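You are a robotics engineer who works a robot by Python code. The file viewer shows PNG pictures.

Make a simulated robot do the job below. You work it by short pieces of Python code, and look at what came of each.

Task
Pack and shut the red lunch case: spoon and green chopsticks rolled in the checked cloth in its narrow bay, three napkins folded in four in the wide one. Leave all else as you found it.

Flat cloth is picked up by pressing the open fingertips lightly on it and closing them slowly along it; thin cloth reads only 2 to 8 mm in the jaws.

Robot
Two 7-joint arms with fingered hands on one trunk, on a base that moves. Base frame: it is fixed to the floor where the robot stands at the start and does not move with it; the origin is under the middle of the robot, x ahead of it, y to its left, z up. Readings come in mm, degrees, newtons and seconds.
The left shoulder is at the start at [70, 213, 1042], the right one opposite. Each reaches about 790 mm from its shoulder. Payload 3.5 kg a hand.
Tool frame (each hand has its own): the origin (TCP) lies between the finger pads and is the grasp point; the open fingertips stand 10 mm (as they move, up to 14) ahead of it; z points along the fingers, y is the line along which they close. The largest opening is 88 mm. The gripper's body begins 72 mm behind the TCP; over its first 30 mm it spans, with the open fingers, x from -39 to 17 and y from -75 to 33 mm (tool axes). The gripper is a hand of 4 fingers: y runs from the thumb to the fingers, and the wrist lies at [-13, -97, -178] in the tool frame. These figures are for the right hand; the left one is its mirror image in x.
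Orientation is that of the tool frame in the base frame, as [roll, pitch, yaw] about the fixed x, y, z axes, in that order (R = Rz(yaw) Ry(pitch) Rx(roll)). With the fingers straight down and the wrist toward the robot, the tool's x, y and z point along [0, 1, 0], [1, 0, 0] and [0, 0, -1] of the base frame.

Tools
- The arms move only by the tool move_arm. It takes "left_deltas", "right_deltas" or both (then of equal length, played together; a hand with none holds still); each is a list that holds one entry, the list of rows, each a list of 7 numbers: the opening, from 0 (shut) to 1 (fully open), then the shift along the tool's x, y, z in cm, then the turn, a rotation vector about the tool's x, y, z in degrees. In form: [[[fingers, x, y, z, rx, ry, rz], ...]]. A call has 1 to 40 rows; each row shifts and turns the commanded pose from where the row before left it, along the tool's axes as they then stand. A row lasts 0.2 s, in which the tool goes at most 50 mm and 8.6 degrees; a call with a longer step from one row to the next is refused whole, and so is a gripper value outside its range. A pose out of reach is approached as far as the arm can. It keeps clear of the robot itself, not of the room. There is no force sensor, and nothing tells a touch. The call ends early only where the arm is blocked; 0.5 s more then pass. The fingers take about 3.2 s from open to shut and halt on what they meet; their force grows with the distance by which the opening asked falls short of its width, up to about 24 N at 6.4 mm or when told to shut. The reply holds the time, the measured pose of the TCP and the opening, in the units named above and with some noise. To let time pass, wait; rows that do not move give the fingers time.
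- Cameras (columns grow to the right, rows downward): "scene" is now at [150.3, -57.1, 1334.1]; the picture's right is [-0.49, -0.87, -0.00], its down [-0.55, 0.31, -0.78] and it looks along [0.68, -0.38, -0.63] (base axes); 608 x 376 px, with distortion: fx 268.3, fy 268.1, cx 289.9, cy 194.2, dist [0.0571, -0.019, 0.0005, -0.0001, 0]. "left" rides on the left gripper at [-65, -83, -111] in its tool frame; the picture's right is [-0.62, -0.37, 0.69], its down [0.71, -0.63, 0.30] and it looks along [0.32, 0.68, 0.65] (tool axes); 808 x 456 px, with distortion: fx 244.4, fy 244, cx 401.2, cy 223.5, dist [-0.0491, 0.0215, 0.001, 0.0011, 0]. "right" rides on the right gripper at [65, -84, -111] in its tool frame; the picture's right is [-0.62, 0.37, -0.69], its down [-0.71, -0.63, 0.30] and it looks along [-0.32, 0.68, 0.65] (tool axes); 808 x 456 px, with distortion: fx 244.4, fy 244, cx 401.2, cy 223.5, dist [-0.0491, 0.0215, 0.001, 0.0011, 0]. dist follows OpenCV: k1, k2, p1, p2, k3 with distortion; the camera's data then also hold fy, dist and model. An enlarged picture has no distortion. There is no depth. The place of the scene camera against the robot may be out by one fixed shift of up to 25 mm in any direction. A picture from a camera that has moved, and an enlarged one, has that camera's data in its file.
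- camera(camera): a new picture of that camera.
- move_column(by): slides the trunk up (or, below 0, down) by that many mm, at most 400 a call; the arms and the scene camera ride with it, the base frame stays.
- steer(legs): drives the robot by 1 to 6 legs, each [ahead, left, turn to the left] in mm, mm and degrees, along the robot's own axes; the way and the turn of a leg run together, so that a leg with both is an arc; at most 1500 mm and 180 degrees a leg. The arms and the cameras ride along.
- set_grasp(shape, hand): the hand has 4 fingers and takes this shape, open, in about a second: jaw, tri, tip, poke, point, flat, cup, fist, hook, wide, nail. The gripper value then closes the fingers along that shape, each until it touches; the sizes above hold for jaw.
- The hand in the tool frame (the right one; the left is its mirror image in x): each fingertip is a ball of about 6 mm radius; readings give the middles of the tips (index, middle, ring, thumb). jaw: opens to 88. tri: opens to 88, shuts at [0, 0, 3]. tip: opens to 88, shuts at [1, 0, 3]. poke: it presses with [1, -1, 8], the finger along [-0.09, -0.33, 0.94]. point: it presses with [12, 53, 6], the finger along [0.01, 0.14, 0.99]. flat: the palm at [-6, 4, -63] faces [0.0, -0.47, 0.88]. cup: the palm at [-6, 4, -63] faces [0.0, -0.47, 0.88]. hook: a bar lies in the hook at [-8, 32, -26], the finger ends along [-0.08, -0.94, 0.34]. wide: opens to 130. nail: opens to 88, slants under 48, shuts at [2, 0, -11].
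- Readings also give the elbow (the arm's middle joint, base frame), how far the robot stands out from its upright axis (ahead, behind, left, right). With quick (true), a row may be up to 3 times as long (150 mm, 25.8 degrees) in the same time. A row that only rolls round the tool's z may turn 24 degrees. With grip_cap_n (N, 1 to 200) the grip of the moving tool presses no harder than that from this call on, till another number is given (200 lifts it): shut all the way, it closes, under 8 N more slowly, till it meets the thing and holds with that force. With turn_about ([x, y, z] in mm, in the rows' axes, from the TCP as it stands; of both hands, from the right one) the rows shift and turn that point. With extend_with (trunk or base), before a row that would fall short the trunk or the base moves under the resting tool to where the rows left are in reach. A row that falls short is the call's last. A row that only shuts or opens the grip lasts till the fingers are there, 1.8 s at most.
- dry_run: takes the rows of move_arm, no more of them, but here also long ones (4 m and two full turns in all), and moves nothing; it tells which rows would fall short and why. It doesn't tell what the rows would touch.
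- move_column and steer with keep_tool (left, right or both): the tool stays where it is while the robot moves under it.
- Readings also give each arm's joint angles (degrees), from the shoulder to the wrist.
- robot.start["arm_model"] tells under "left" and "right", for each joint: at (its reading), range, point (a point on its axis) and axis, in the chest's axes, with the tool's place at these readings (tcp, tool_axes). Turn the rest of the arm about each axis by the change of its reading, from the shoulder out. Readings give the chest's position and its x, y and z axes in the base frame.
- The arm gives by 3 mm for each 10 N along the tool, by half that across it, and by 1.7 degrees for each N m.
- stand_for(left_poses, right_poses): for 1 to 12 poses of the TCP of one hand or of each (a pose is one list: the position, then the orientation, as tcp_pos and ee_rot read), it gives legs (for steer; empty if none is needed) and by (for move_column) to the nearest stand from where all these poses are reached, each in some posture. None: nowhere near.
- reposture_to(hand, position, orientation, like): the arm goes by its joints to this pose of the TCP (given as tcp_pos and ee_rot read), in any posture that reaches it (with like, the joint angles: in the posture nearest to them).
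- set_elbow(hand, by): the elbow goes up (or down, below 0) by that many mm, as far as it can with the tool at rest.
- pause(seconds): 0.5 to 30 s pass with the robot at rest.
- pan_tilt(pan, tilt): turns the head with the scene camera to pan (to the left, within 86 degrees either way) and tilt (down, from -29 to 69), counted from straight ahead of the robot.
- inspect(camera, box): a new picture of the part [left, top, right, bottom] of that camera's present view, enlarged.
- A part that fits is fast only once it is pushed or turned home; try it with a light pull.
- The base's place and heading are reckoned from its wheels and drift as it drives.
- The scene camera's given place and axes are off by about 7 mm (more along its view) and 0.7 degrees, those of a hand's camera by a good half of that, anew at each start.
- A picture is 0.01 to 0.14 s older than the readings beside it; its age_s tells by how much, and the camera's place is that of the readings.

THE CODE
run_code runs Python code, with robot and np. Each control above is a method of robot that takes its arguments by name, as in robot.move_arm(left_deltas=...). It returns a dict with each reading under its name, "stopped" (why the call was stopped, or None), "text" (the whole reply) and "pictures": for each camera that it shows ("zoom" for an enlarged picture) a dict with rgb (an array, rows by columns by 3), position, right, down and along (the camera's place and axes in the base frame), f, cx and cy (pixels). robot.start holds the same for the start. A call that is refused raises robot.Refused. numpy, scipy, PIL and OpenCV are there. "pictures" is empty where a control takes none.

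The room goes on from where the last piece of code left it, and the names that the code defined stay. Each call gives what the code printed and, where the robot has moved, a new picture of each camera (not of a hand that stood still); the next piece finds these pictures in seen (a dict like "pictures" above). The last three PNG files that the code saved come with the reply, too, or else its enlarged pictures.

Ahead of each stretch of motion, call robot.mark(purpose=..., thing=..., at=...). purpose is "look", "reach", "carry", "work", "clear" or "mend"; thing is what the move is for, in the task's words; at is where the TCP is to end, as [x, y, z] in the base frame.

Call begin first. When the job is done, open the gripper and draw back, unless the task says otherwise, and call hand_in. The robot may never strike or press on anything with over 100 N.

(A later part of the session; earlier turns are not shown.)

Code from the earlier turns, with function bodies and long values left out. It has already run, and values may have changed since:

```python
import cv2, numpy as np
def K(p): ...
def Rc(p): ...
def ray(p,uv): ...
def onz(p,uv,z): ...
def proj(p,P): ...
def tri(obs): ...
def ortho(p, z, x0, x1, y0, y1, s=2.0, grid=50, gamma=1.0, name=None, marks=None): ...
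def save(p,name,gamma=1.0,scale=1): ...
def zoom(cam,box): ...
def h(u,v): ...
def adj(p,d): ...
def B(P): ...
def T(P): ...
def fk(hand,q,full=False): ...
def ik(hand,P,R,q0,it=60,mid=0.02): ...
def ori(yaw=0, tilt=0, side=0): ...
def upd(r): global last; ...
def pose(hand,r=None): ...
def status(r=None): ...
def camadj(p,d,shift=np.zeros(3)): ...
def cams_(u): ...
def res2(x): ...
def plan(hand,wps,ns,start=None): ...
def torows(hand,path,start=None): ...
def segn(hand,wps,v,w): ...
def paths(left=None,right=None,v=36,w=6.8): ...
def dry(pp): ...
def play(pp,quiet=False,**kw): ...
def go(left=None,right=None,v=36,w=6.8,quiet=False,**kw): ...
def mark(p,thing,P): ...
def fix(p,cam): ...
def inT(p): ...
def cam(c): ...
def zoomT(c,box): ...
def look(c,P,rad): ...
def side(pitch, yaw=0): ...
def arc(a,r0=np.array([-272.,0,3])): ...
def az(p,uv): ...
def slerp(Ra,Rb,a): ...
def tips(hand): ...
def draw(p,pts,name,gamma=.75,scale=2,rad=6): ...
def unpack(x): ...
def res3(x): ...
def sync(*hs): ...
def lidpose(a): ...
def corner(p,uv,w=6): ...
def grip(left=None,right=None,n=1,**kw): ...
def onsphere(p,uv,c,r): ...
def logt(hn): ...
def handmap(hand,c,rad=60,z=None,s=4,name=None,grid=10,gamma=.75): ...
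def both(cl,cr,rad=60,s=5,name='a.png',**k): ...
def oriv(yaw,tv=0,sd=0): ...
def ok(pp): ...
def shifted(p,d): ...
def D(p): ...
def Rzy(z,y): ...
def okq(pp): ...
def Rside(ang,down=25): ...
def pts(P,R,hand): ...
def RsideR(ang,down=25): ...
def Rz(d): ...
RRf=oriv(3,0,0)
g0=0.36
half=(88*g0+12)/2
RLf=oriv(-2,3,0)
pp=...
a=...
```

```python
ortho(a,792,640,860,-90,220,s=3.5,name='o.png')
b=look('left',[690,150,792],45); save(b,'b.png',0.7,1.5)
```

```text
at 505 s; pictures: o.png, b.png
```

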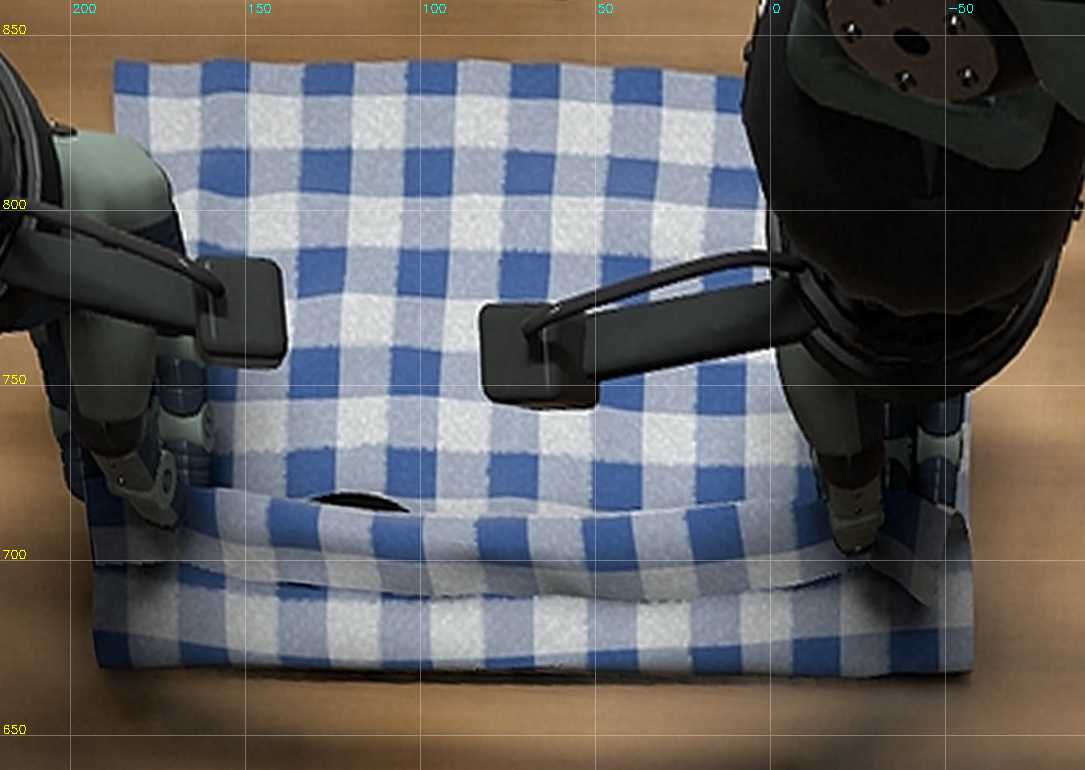

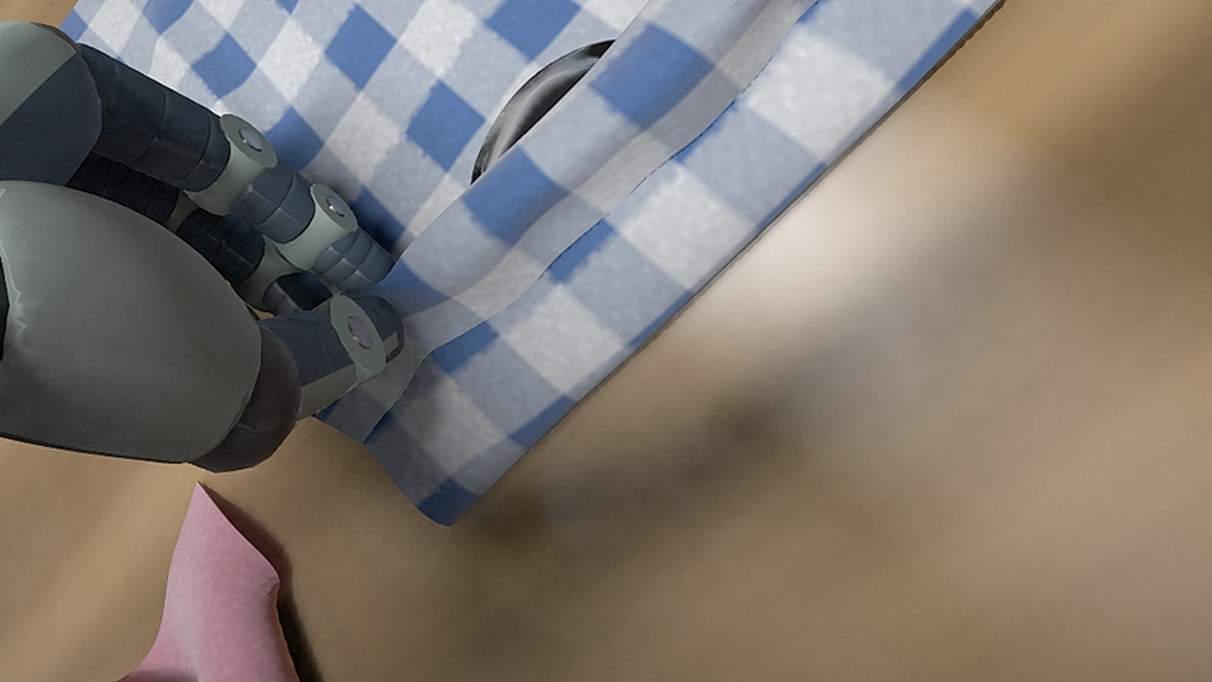

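```python
RLr=oriv(-4,-22,0); RRr=oriv(3,-22,0)
pp=paths(left=[([723,167,807],RLr,0,5),([726,167,808],RLr,0.24,4,3),([735,168,838],RLr,0.26,10)],
         right=[([708,-19,801],RRr,0,5),([711,-19,802],RRr,0.24,4,3),([720,-20,832],RRr,0.26,10)])
if ok(pp):
    play(pp)
    mark('reach','checked cloth',[825,66,790])
    go(left=[([790,172,850],oriv(-6,-8,0),0.36,22),([824,170,825],oriv(-3,-3,0),0.36,18)],right=[([778,-30,845],oriv(5,-8,0),0.36,22),([808,-32,820],oriv(3,-3,0),0.36,18)])
    a=look('scene',[740,60,790],140); save(a,'a.png',0.8,2)
    handmap('left',[820,150],55,783,7,'ml.png')
    handmap('right',[810,-15],55,778,7,'mr.png')
```

```text
left at [734.9 167.1 838.9] err [-0.1 -0.9  0.9] 0.3 deg w 21.4
right at [720.  -18.6 831.1] err [ 0.   1.4 -0.9] 0.5 deg w 23.8
left at [823.5 168.8 825.5] err [-0.5 -1.2  0.5] 0.4 deg w 30.0
right at [807.3 -30.6 819.1] err [-0.7  1.4 -0.9] 0.1 deg w 32.8
at 513 s; pictures: scene, right, left, a.png, ml.png, mr.png
```

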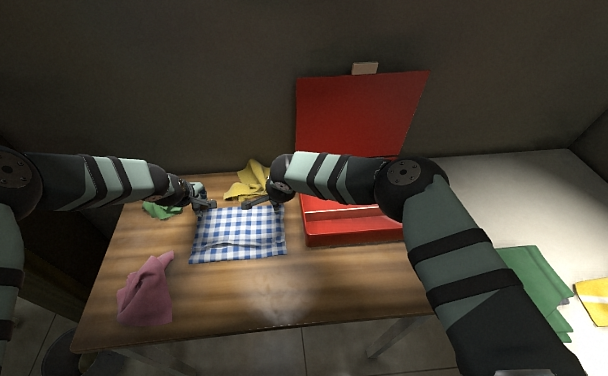

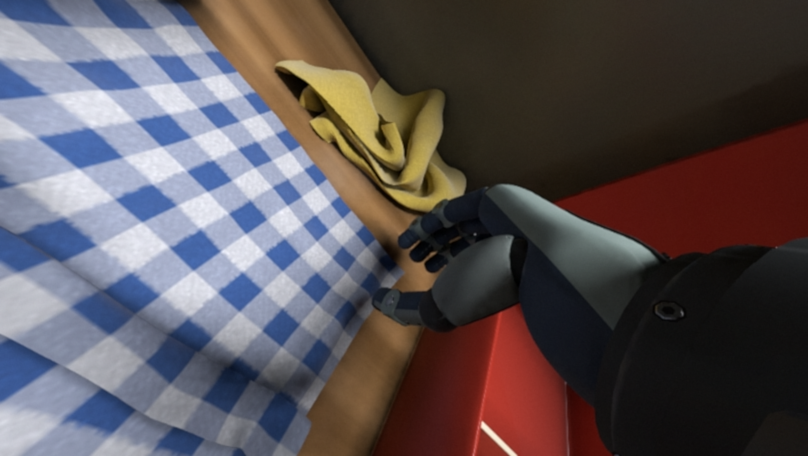

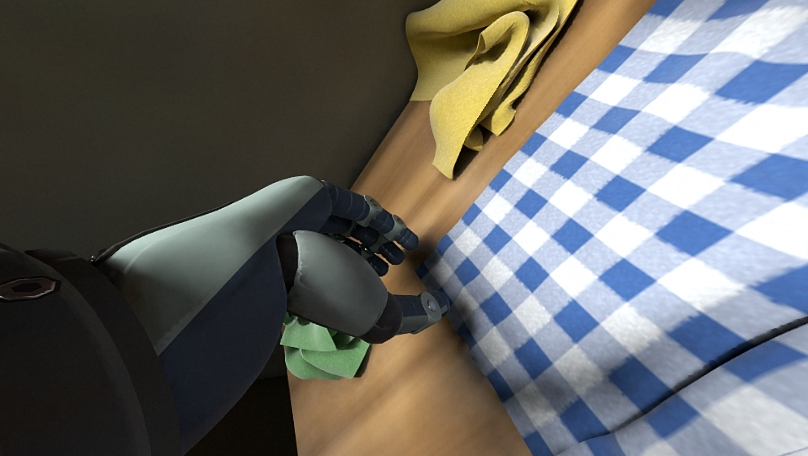

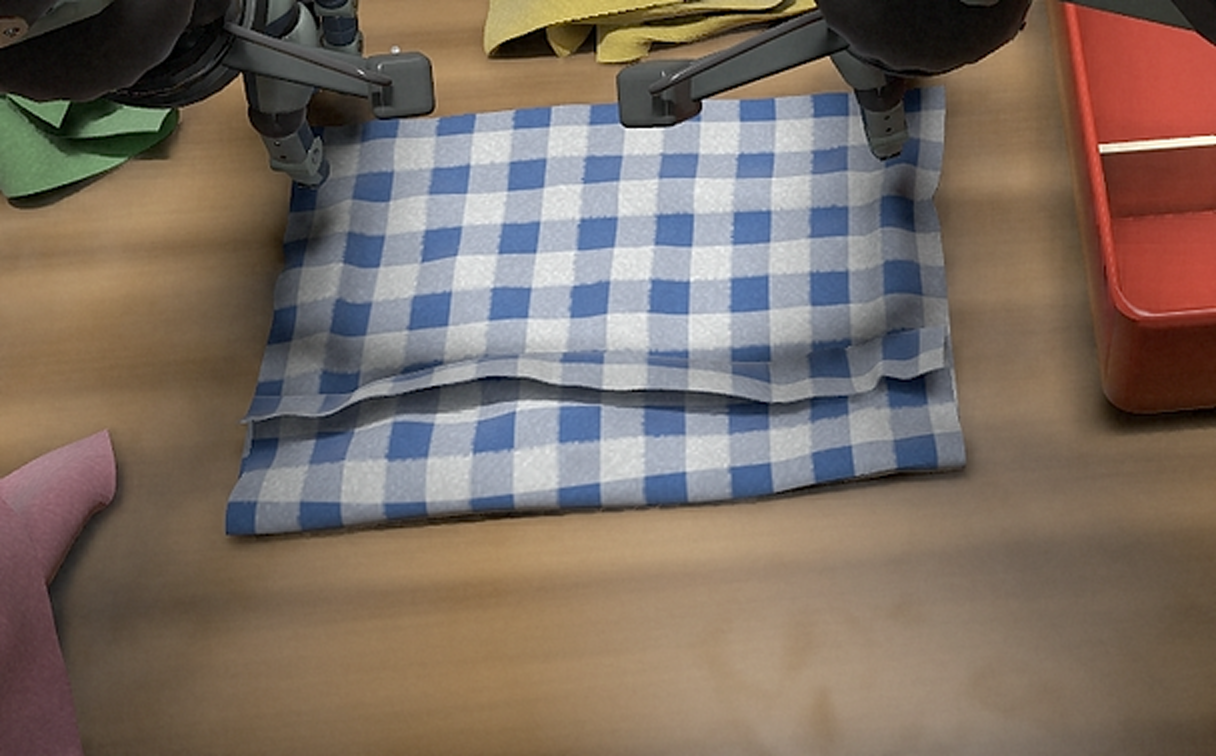

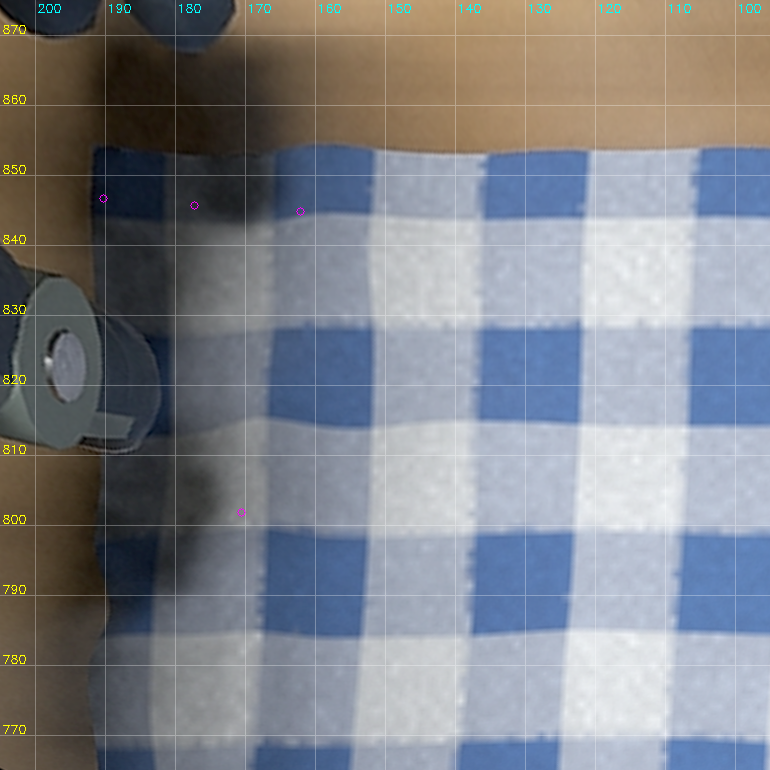

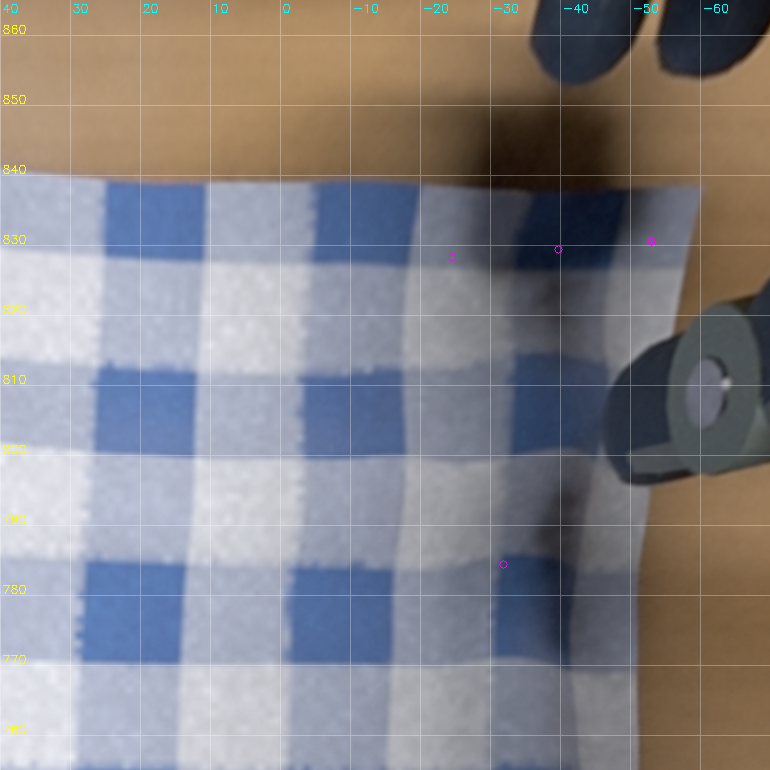

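```python
RLf=oriv(0,-2.5,0); RRf=oriv(-1,-2.5,0)
PL=np.array([853.5-4.5-half,170,790.3]); PR=np.array([838-4.5-half,-31,785.2])
go(left=[(PL+[0,0,8],RLf,g0,12),(PL,RLf,g0,4)],right=[(PR+[0,0,8],RRf,g0,12),(PR,RRf,g0,4)])
print(tips('left')[[0,1,3]],tips('right')[[0,1,3]])
go(left=[(PL+[-3,0,0],RLf,0.19,5,5)],right=[(PR+[-3,0,0],RRf,0.19,5,5)],grip_cap_n=10)
b=look('left',PL,40); save(b,'b.png',0.7,1.5); c=look('right',PR,40); save(c,'c.png',0.7,1.5)
```

```text
left at [827.2 169.3 793.2] err [ 0.1 -0.7  2.9] 0.1 deg w 30.4
right at [811.9 -30.1 786.8] err [0.2 0.9 1.6] 0.3 deg w 32.8
[[848.8 163.7 788.2]
 [848.9 178.9 789. ]
 [805.4 169.8 790.8]] [[833.  -25.1 783.5]
 [833.3 -40.8 783.2]
 [788.9 -29.9 785.8]]
left at [822.4 168.9 792.3] err [-1.8 -1.1  2. ] 0.3 deg w 15.2
right at [808.2 -30.1 786.4] err [-0.5  0.9  1.2] 0.3 deg w 13.7
at 517 s; pictures: scene, right, left, b.png, c.png
```

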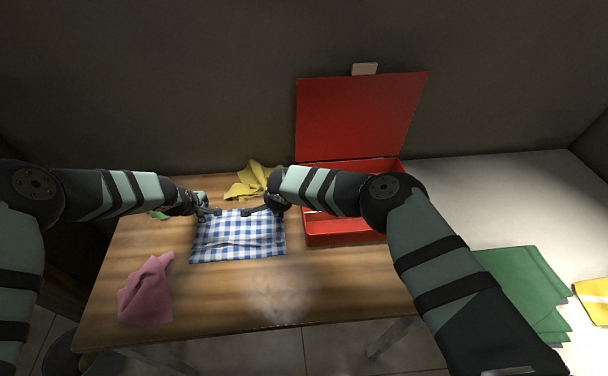

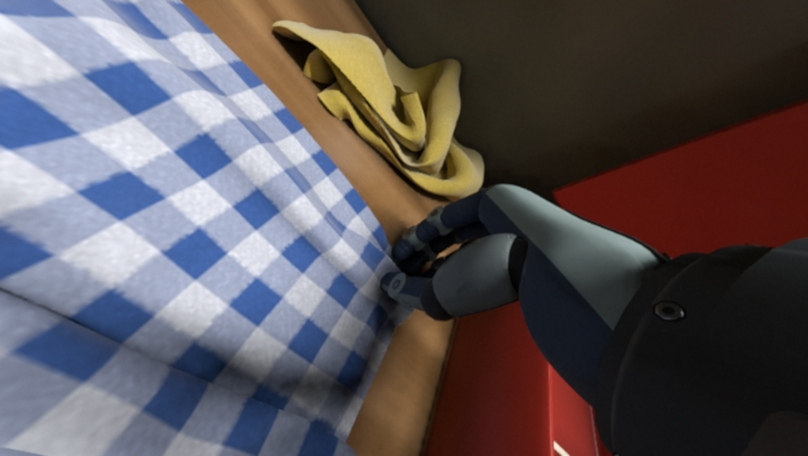

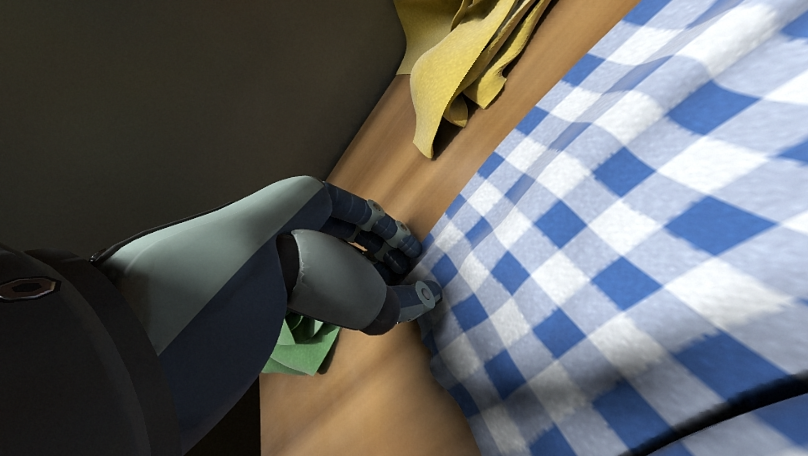

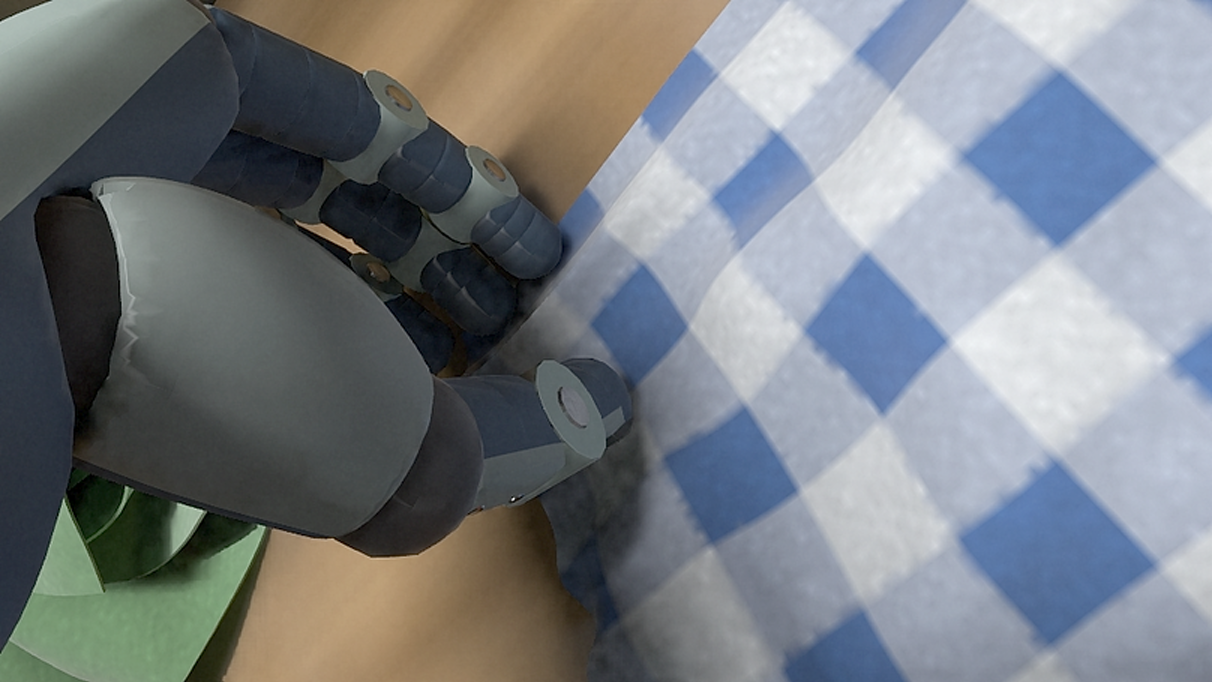

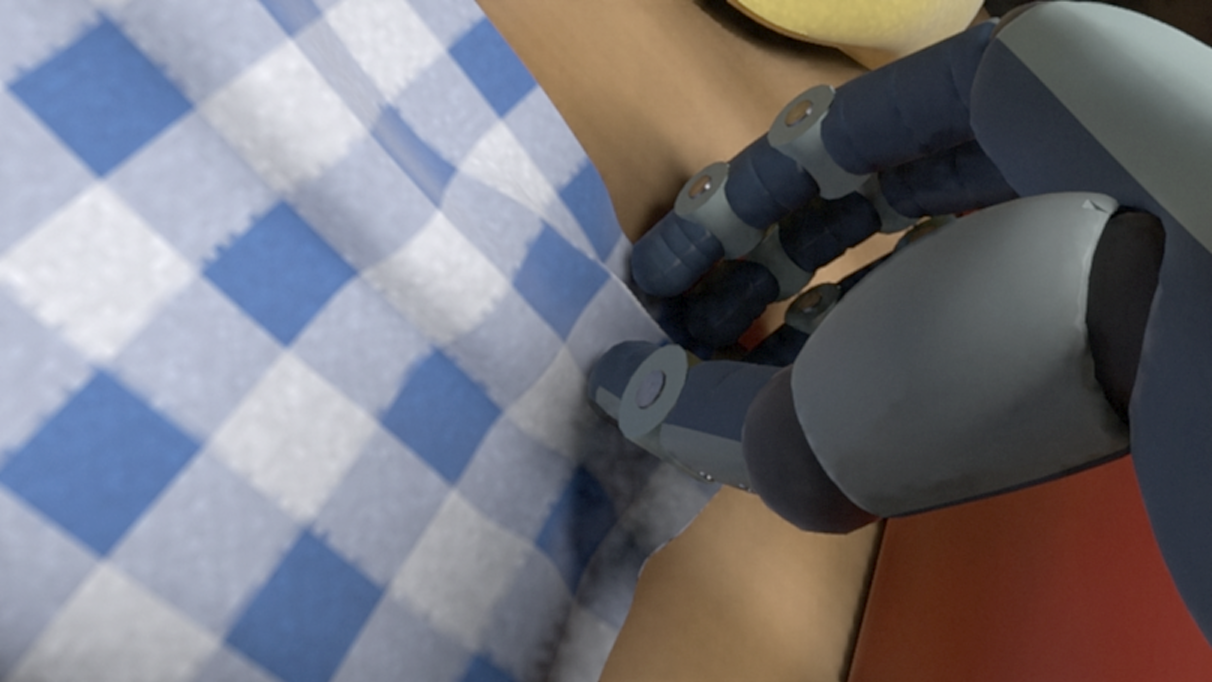

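```python
go(left=[(PL+[-7,0,0],RLf,0.03,5,5),(None,None,0,5,2)],right=[(PR+[-7,0,0],RRf,0.03,5,5),(None,None,0,5,2)],grip_cap_n=10)
mark('work','checked cloth',[650,70,803])
go(left=[([812,171,810],oriv(0,0,0),0,7)],right=[([797,-31,805],oriv(0,0,0),0,7)])
b=look('left',[812,171,800],45); save(b,'b.png',0.7,1.5); c=look('right',[797,-31,795],45); save(c,'c.png',0.7,1.5)
```

```text
left at [819.5 169.5 791.8] err [-0.6 -0.5  1.5] 0.2 deg w 6.6
right at [804.3 -29.6 786.1] err [-0.3  1.4  0.9] 0.3 deg w 3.5
left at [811.4 171.1 810.3] err [-0.6  0.1  0.3] 0.2 deg w 6.6
right at [796.4 -30.  804.6] err [-0.6  1.  -0.4] 0.4 deg w 3.5
at 522 s; pictures: scene, right, left, b.png, c.png
```

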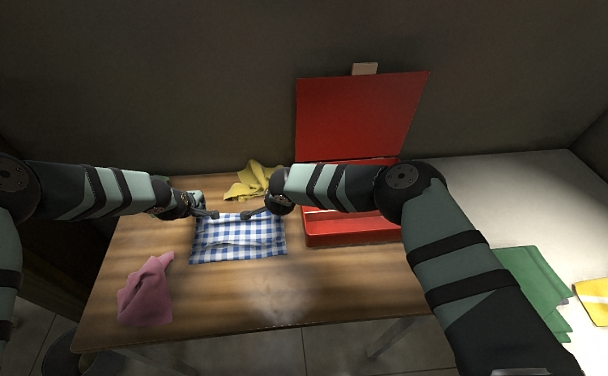

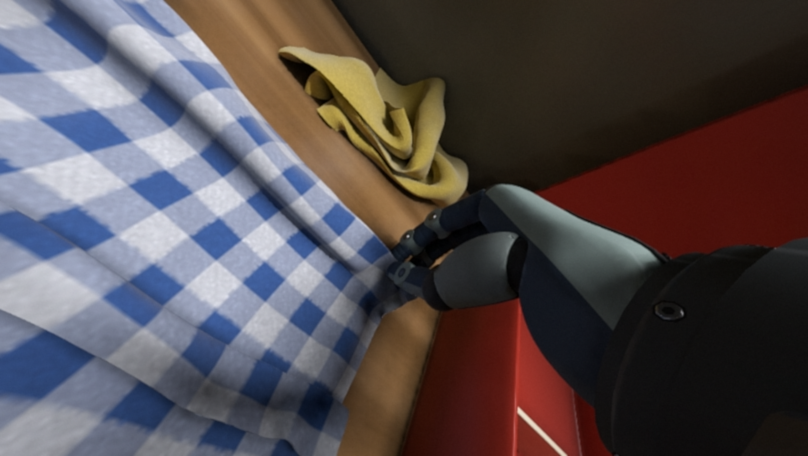

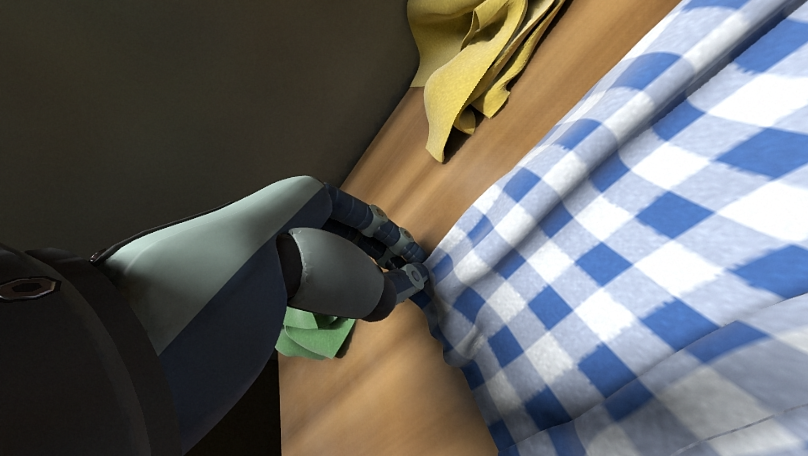

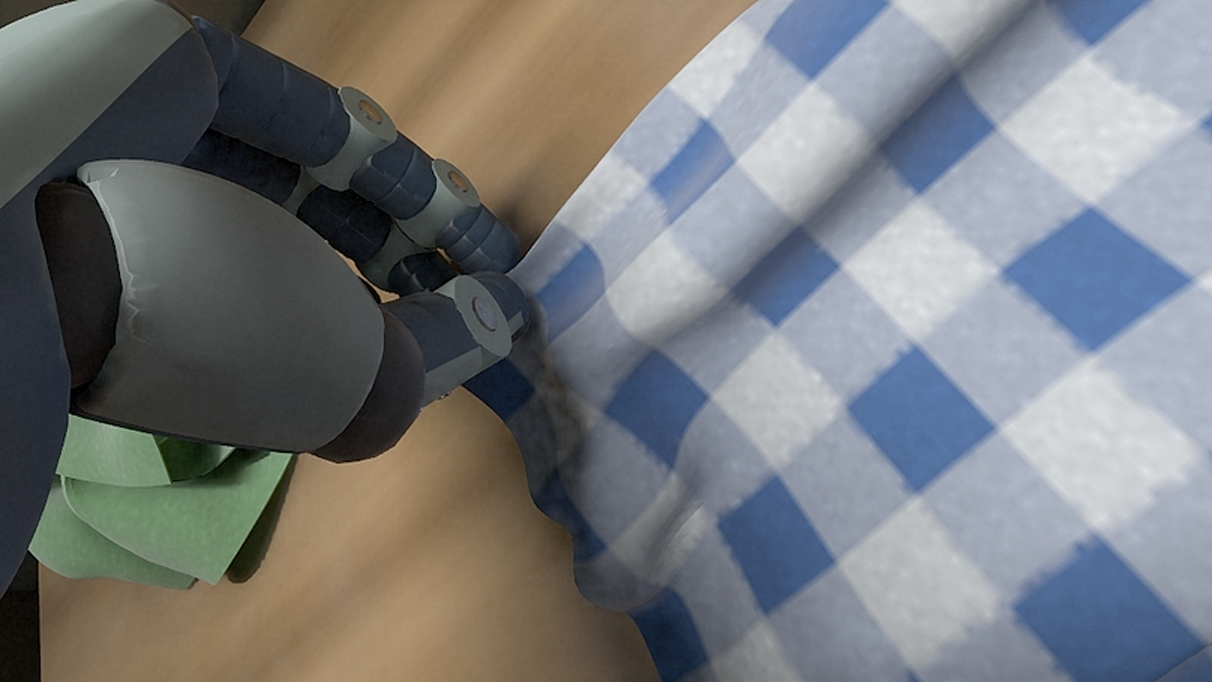

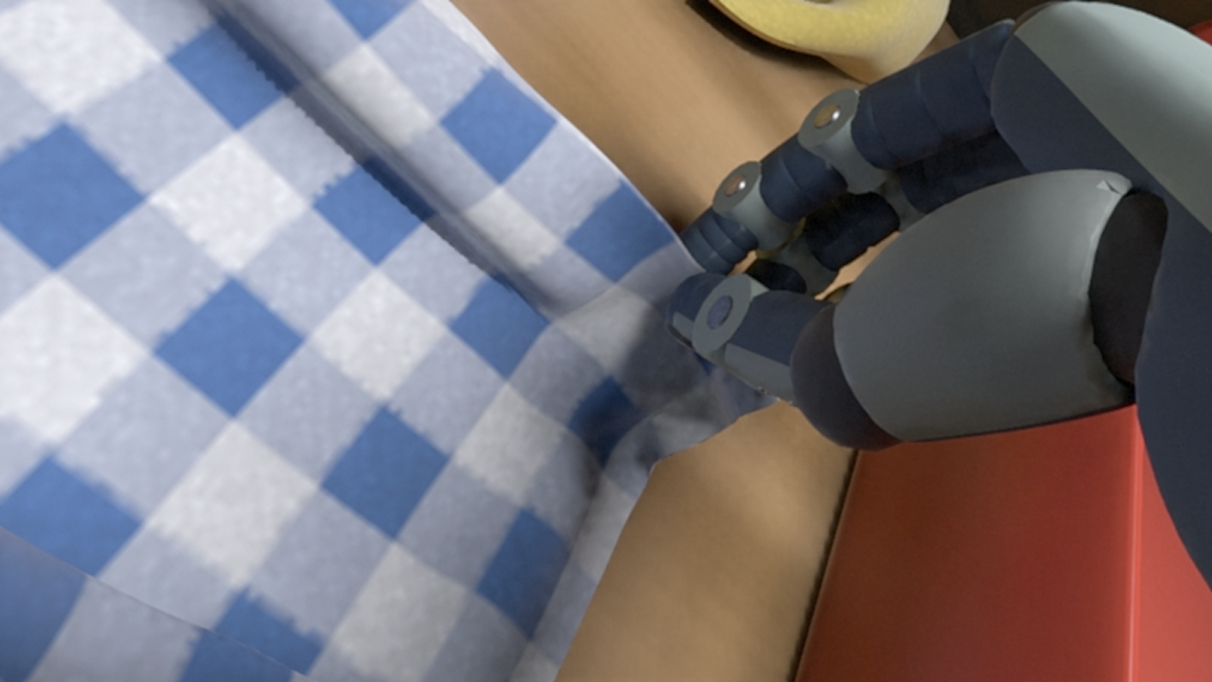

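```python
LP=[([800,171,838],0),([765,172,862],4),([720,172,864],8),([682,172,847],12),([655,172,820],16)]
pp=paths(left=[(p,oriv(-3,t,0),0,11) for p,t in LP],right=[(np.array(p)+[-15,-203,-5.5],oriv(2,t,0),0,11) for p,t in LP])
if ok(pp):
    play(pp); status()
    a=look('scene',[700,60,790],140); save(a,'a.png',0.8,2)
    save(cam('left'),'l.png',0.7,1.5); save(cam('right'),'r.png',0.7,1.5)
```

```text
left at [654.2 172.1 821. ] err [-0.8  0.1  1. ] 0.2 deg w 6.6
right at [639.2 -29.6 813.7] err [-0.8  1.4 -0.8] 0.2 deg w 2.7
left [654.2 172.1 821. ] z [0.28, 0.0, -0.96] y [0.96, -0.05, 0.28] w 6.6 jaw q [112.0, 20.0, 15.0, 128.0, 5.0, 67.0, -21.0] elb [ 541.  295. 1240.]
right [639.2 -29.6 813.7] z [0.28, 0.0, -0.96] y [0.96, 0.03, 0.28] w 2.7 jaw q [95.0, -8.0, 48.0, 112.0, 81.0, 56.0, 42.0] elb [ 552. -159. 1169.]
t 526.8 stopped None chest [ 198.9   -3.4 1162.6] base [187.0, -52.8, -15.2]
at 530 s; pictures: scene, right, left, a.png, l.png, r.png
```

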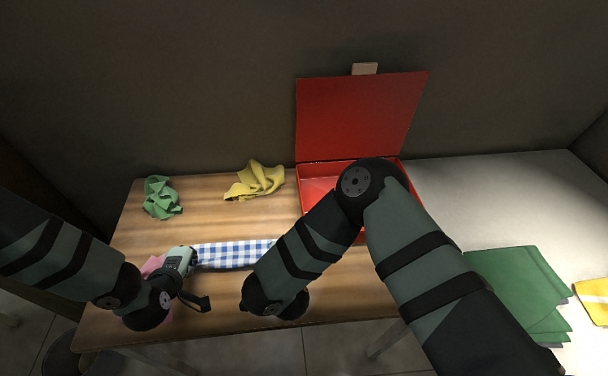

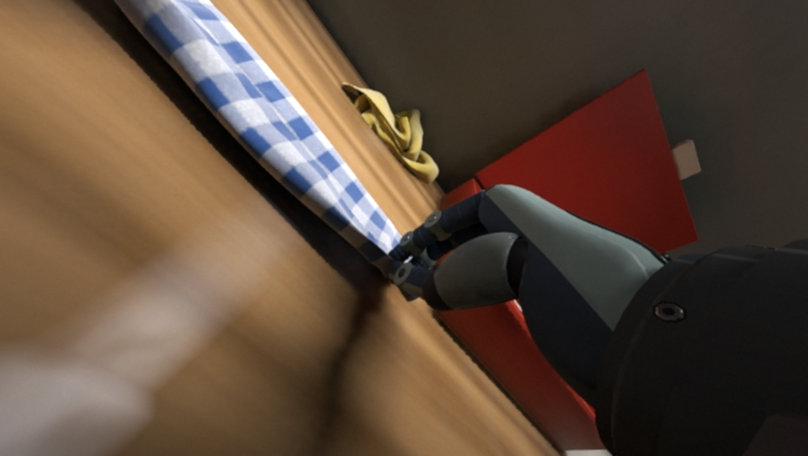

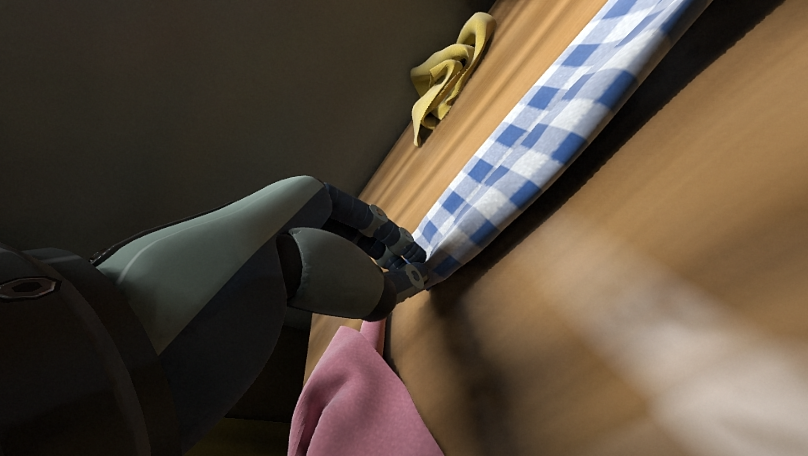

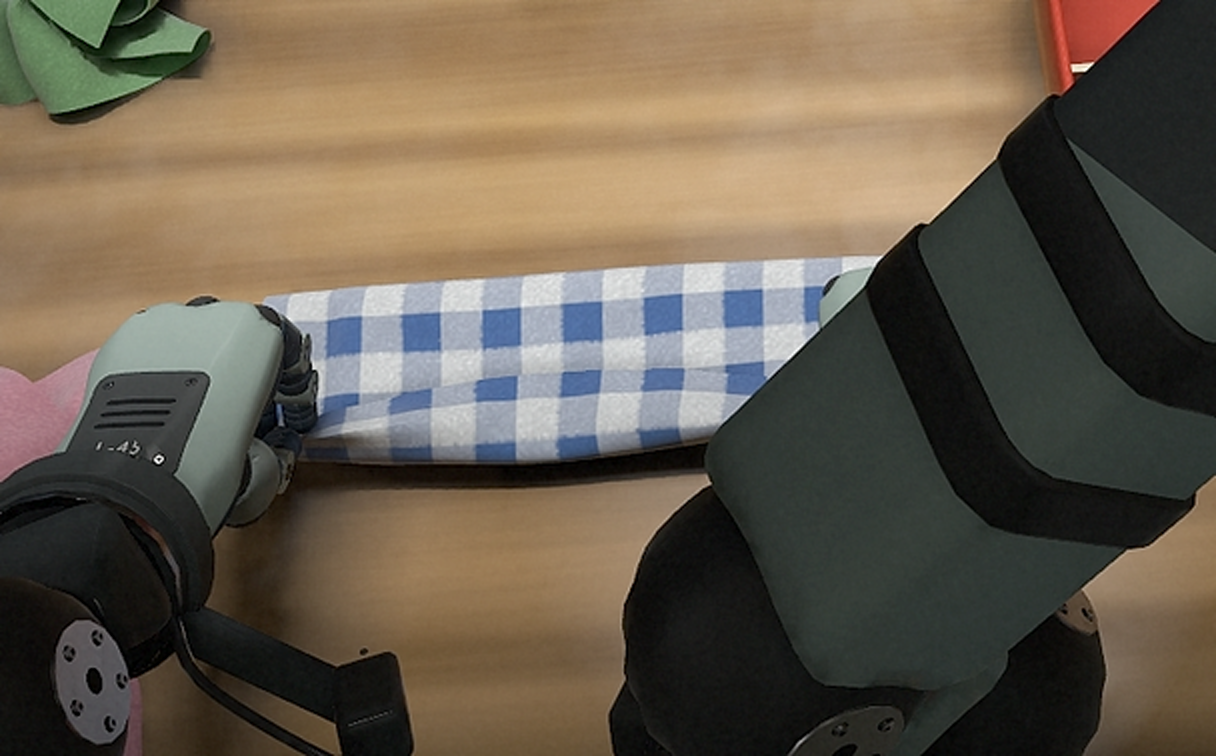

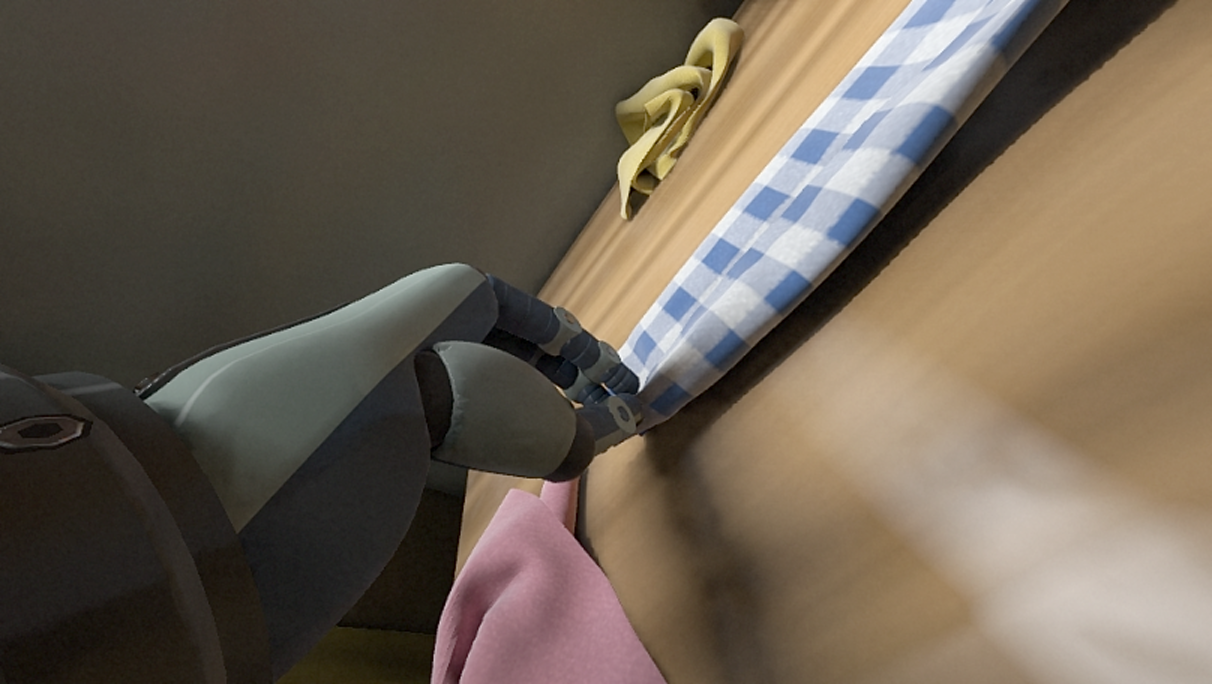

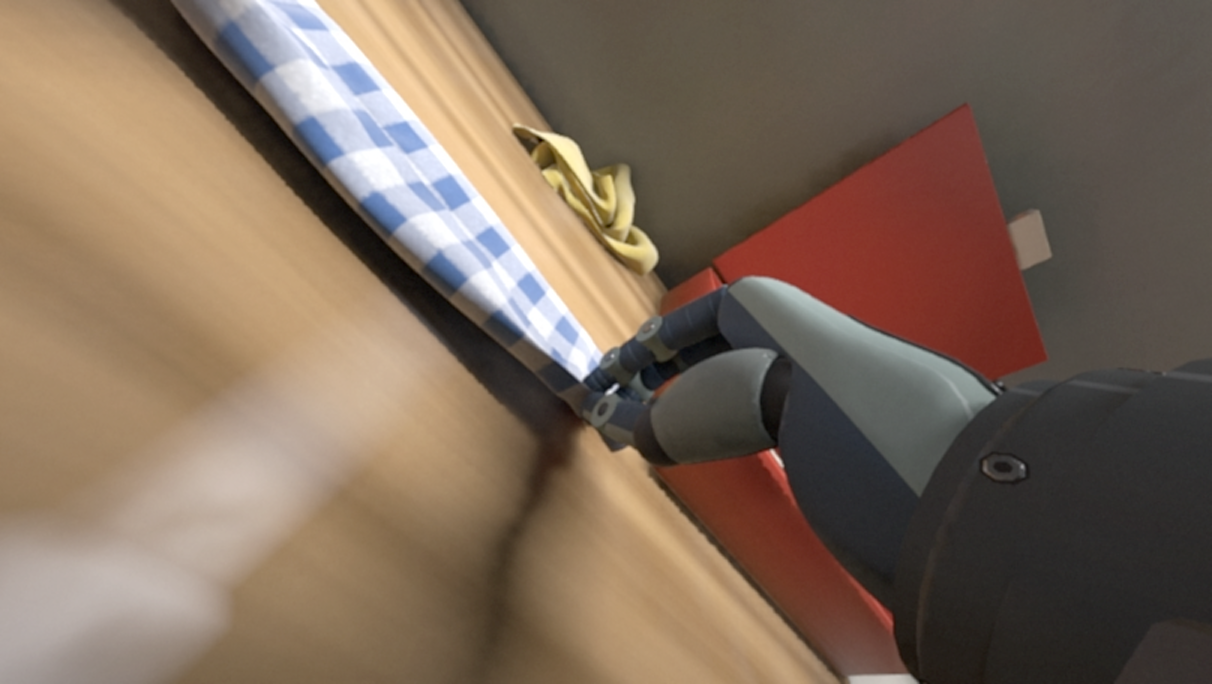

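```python
print('far before',onz(a,h(560,274),796))
p=np.array([638,172,803.])
pp=paths(left=[(p,oriv(-3,14,0),0,7)],right=[(p+[-15,-203,-5.5],oriv(4,12,0),0,7)])
if ok(pp):
    play(pp); status()
    a=look('scene',[700,60,790],140); save(a,'a.png',0.8,2)
    ortho(a,796,600,780,-90,220,s=3.5,name='o.png')
    save(cam('left'),'l.png',0.7,1.5)
```

```text
far before [722.5  84.1 796. ]
left at [637.1 171.8 804.3] err [-0.9 -0.2  1.3] 0.2 deg w 6.6
right at [622.7 -30.  796.2] err [-0.3  1.  -1.3] 0.2 deg w 2.3
left [637.1 171.8 804.3] z [0.24, 0.0, -0.97] y [0.97, -0.05, 0.24] w 6.6 jaw q [109.0, 18.0, 14.0, 128.0, 4.0, 68.0, -21.0] elb [ 546.  291. 1227.]
right [622.7 -30.  796.2] z [0.21, -0.0, -0.98] y [0.98, 0.07, 0.21] w 2.3 jaw q [96.0, -10.0, 45.0, 113.0, 73.0, 54.0, 38.0] elb [ 551. -154. 1174.]
t 534.4 stopped None chest [ 198.9   -3.4 1163. ] base [187.0, -52.8, -15.2]
at 536 s; pictures: scene, right, left, a.png, o.png, l.png
```

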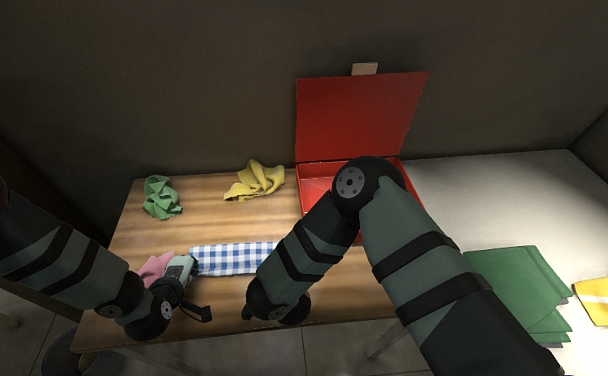

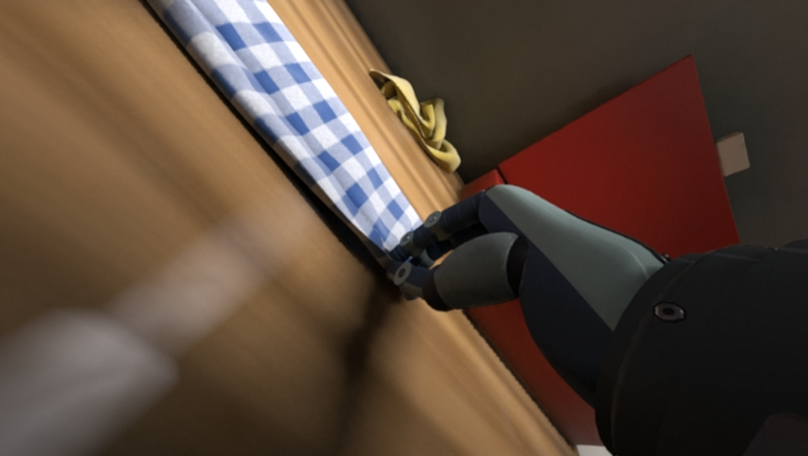

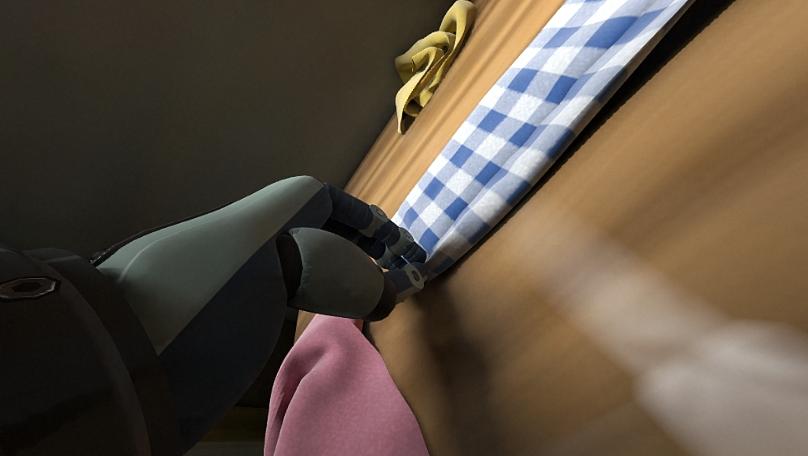

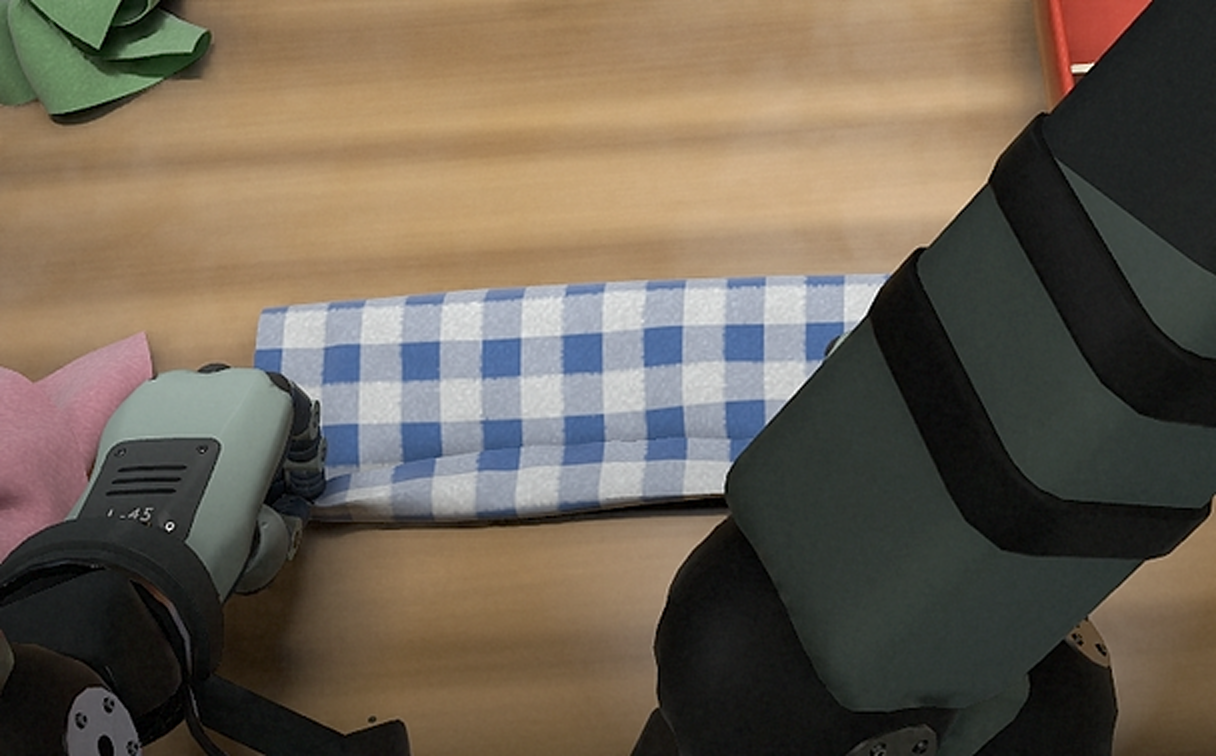

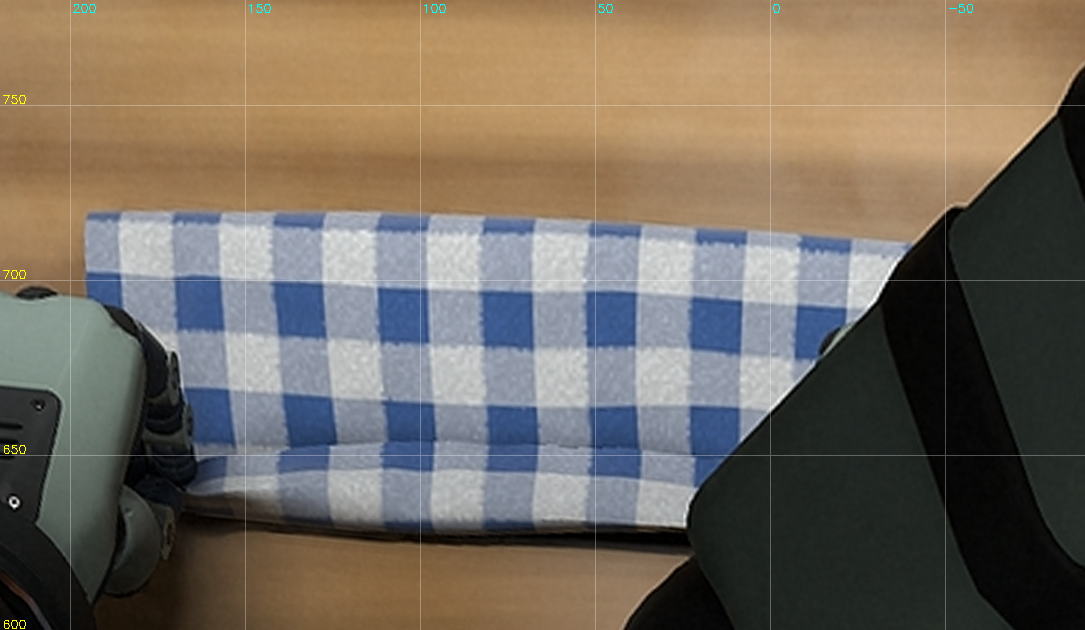

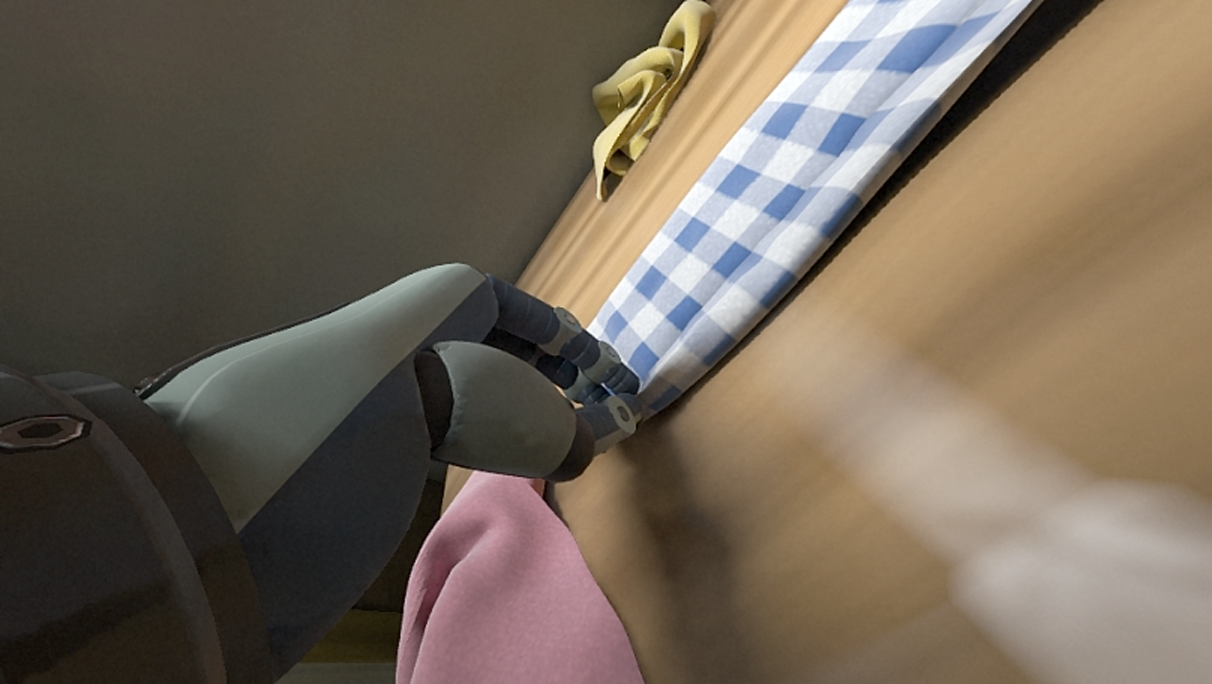

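```python
mark('reach','rolled cloth',[690,74,790])
pp=paths(left=[([633,172,805],oriv(-3,14,0),0.22,4,3),([634,174,835],oriv(-3,10,0),0.3,12),([690,186,838],oriv(-2,0,0),0.72,14)],
         right=[([618,-31,799],oriv(4,12,0),0.22,4,3),([619,-33,830],oriv(4,8,0),0.3,12),([674,-37,832],oriv(0,0,0),0.72,14)])
if ok(pp):
    play(pp)
    a=look('scene',[690,65,790],140); save(a,'a.png',0.8,2)
    handmap('left',[680,165],60,792,7,'ml.png')
    handmap('right',[665,-15],60,787,7,'mr.png')
```

```text
left at [689.4 186.1 839.5] err [-0.6  0.1  1.5] 0.3 deg w 55.0
right at [672.8 -36.1 831.6] err [-1.2  0.9 -0.4] 0.2 deg w 51.5
at 538 s; pictures: scene, right, left, a.png, ml.png, mr.png
```

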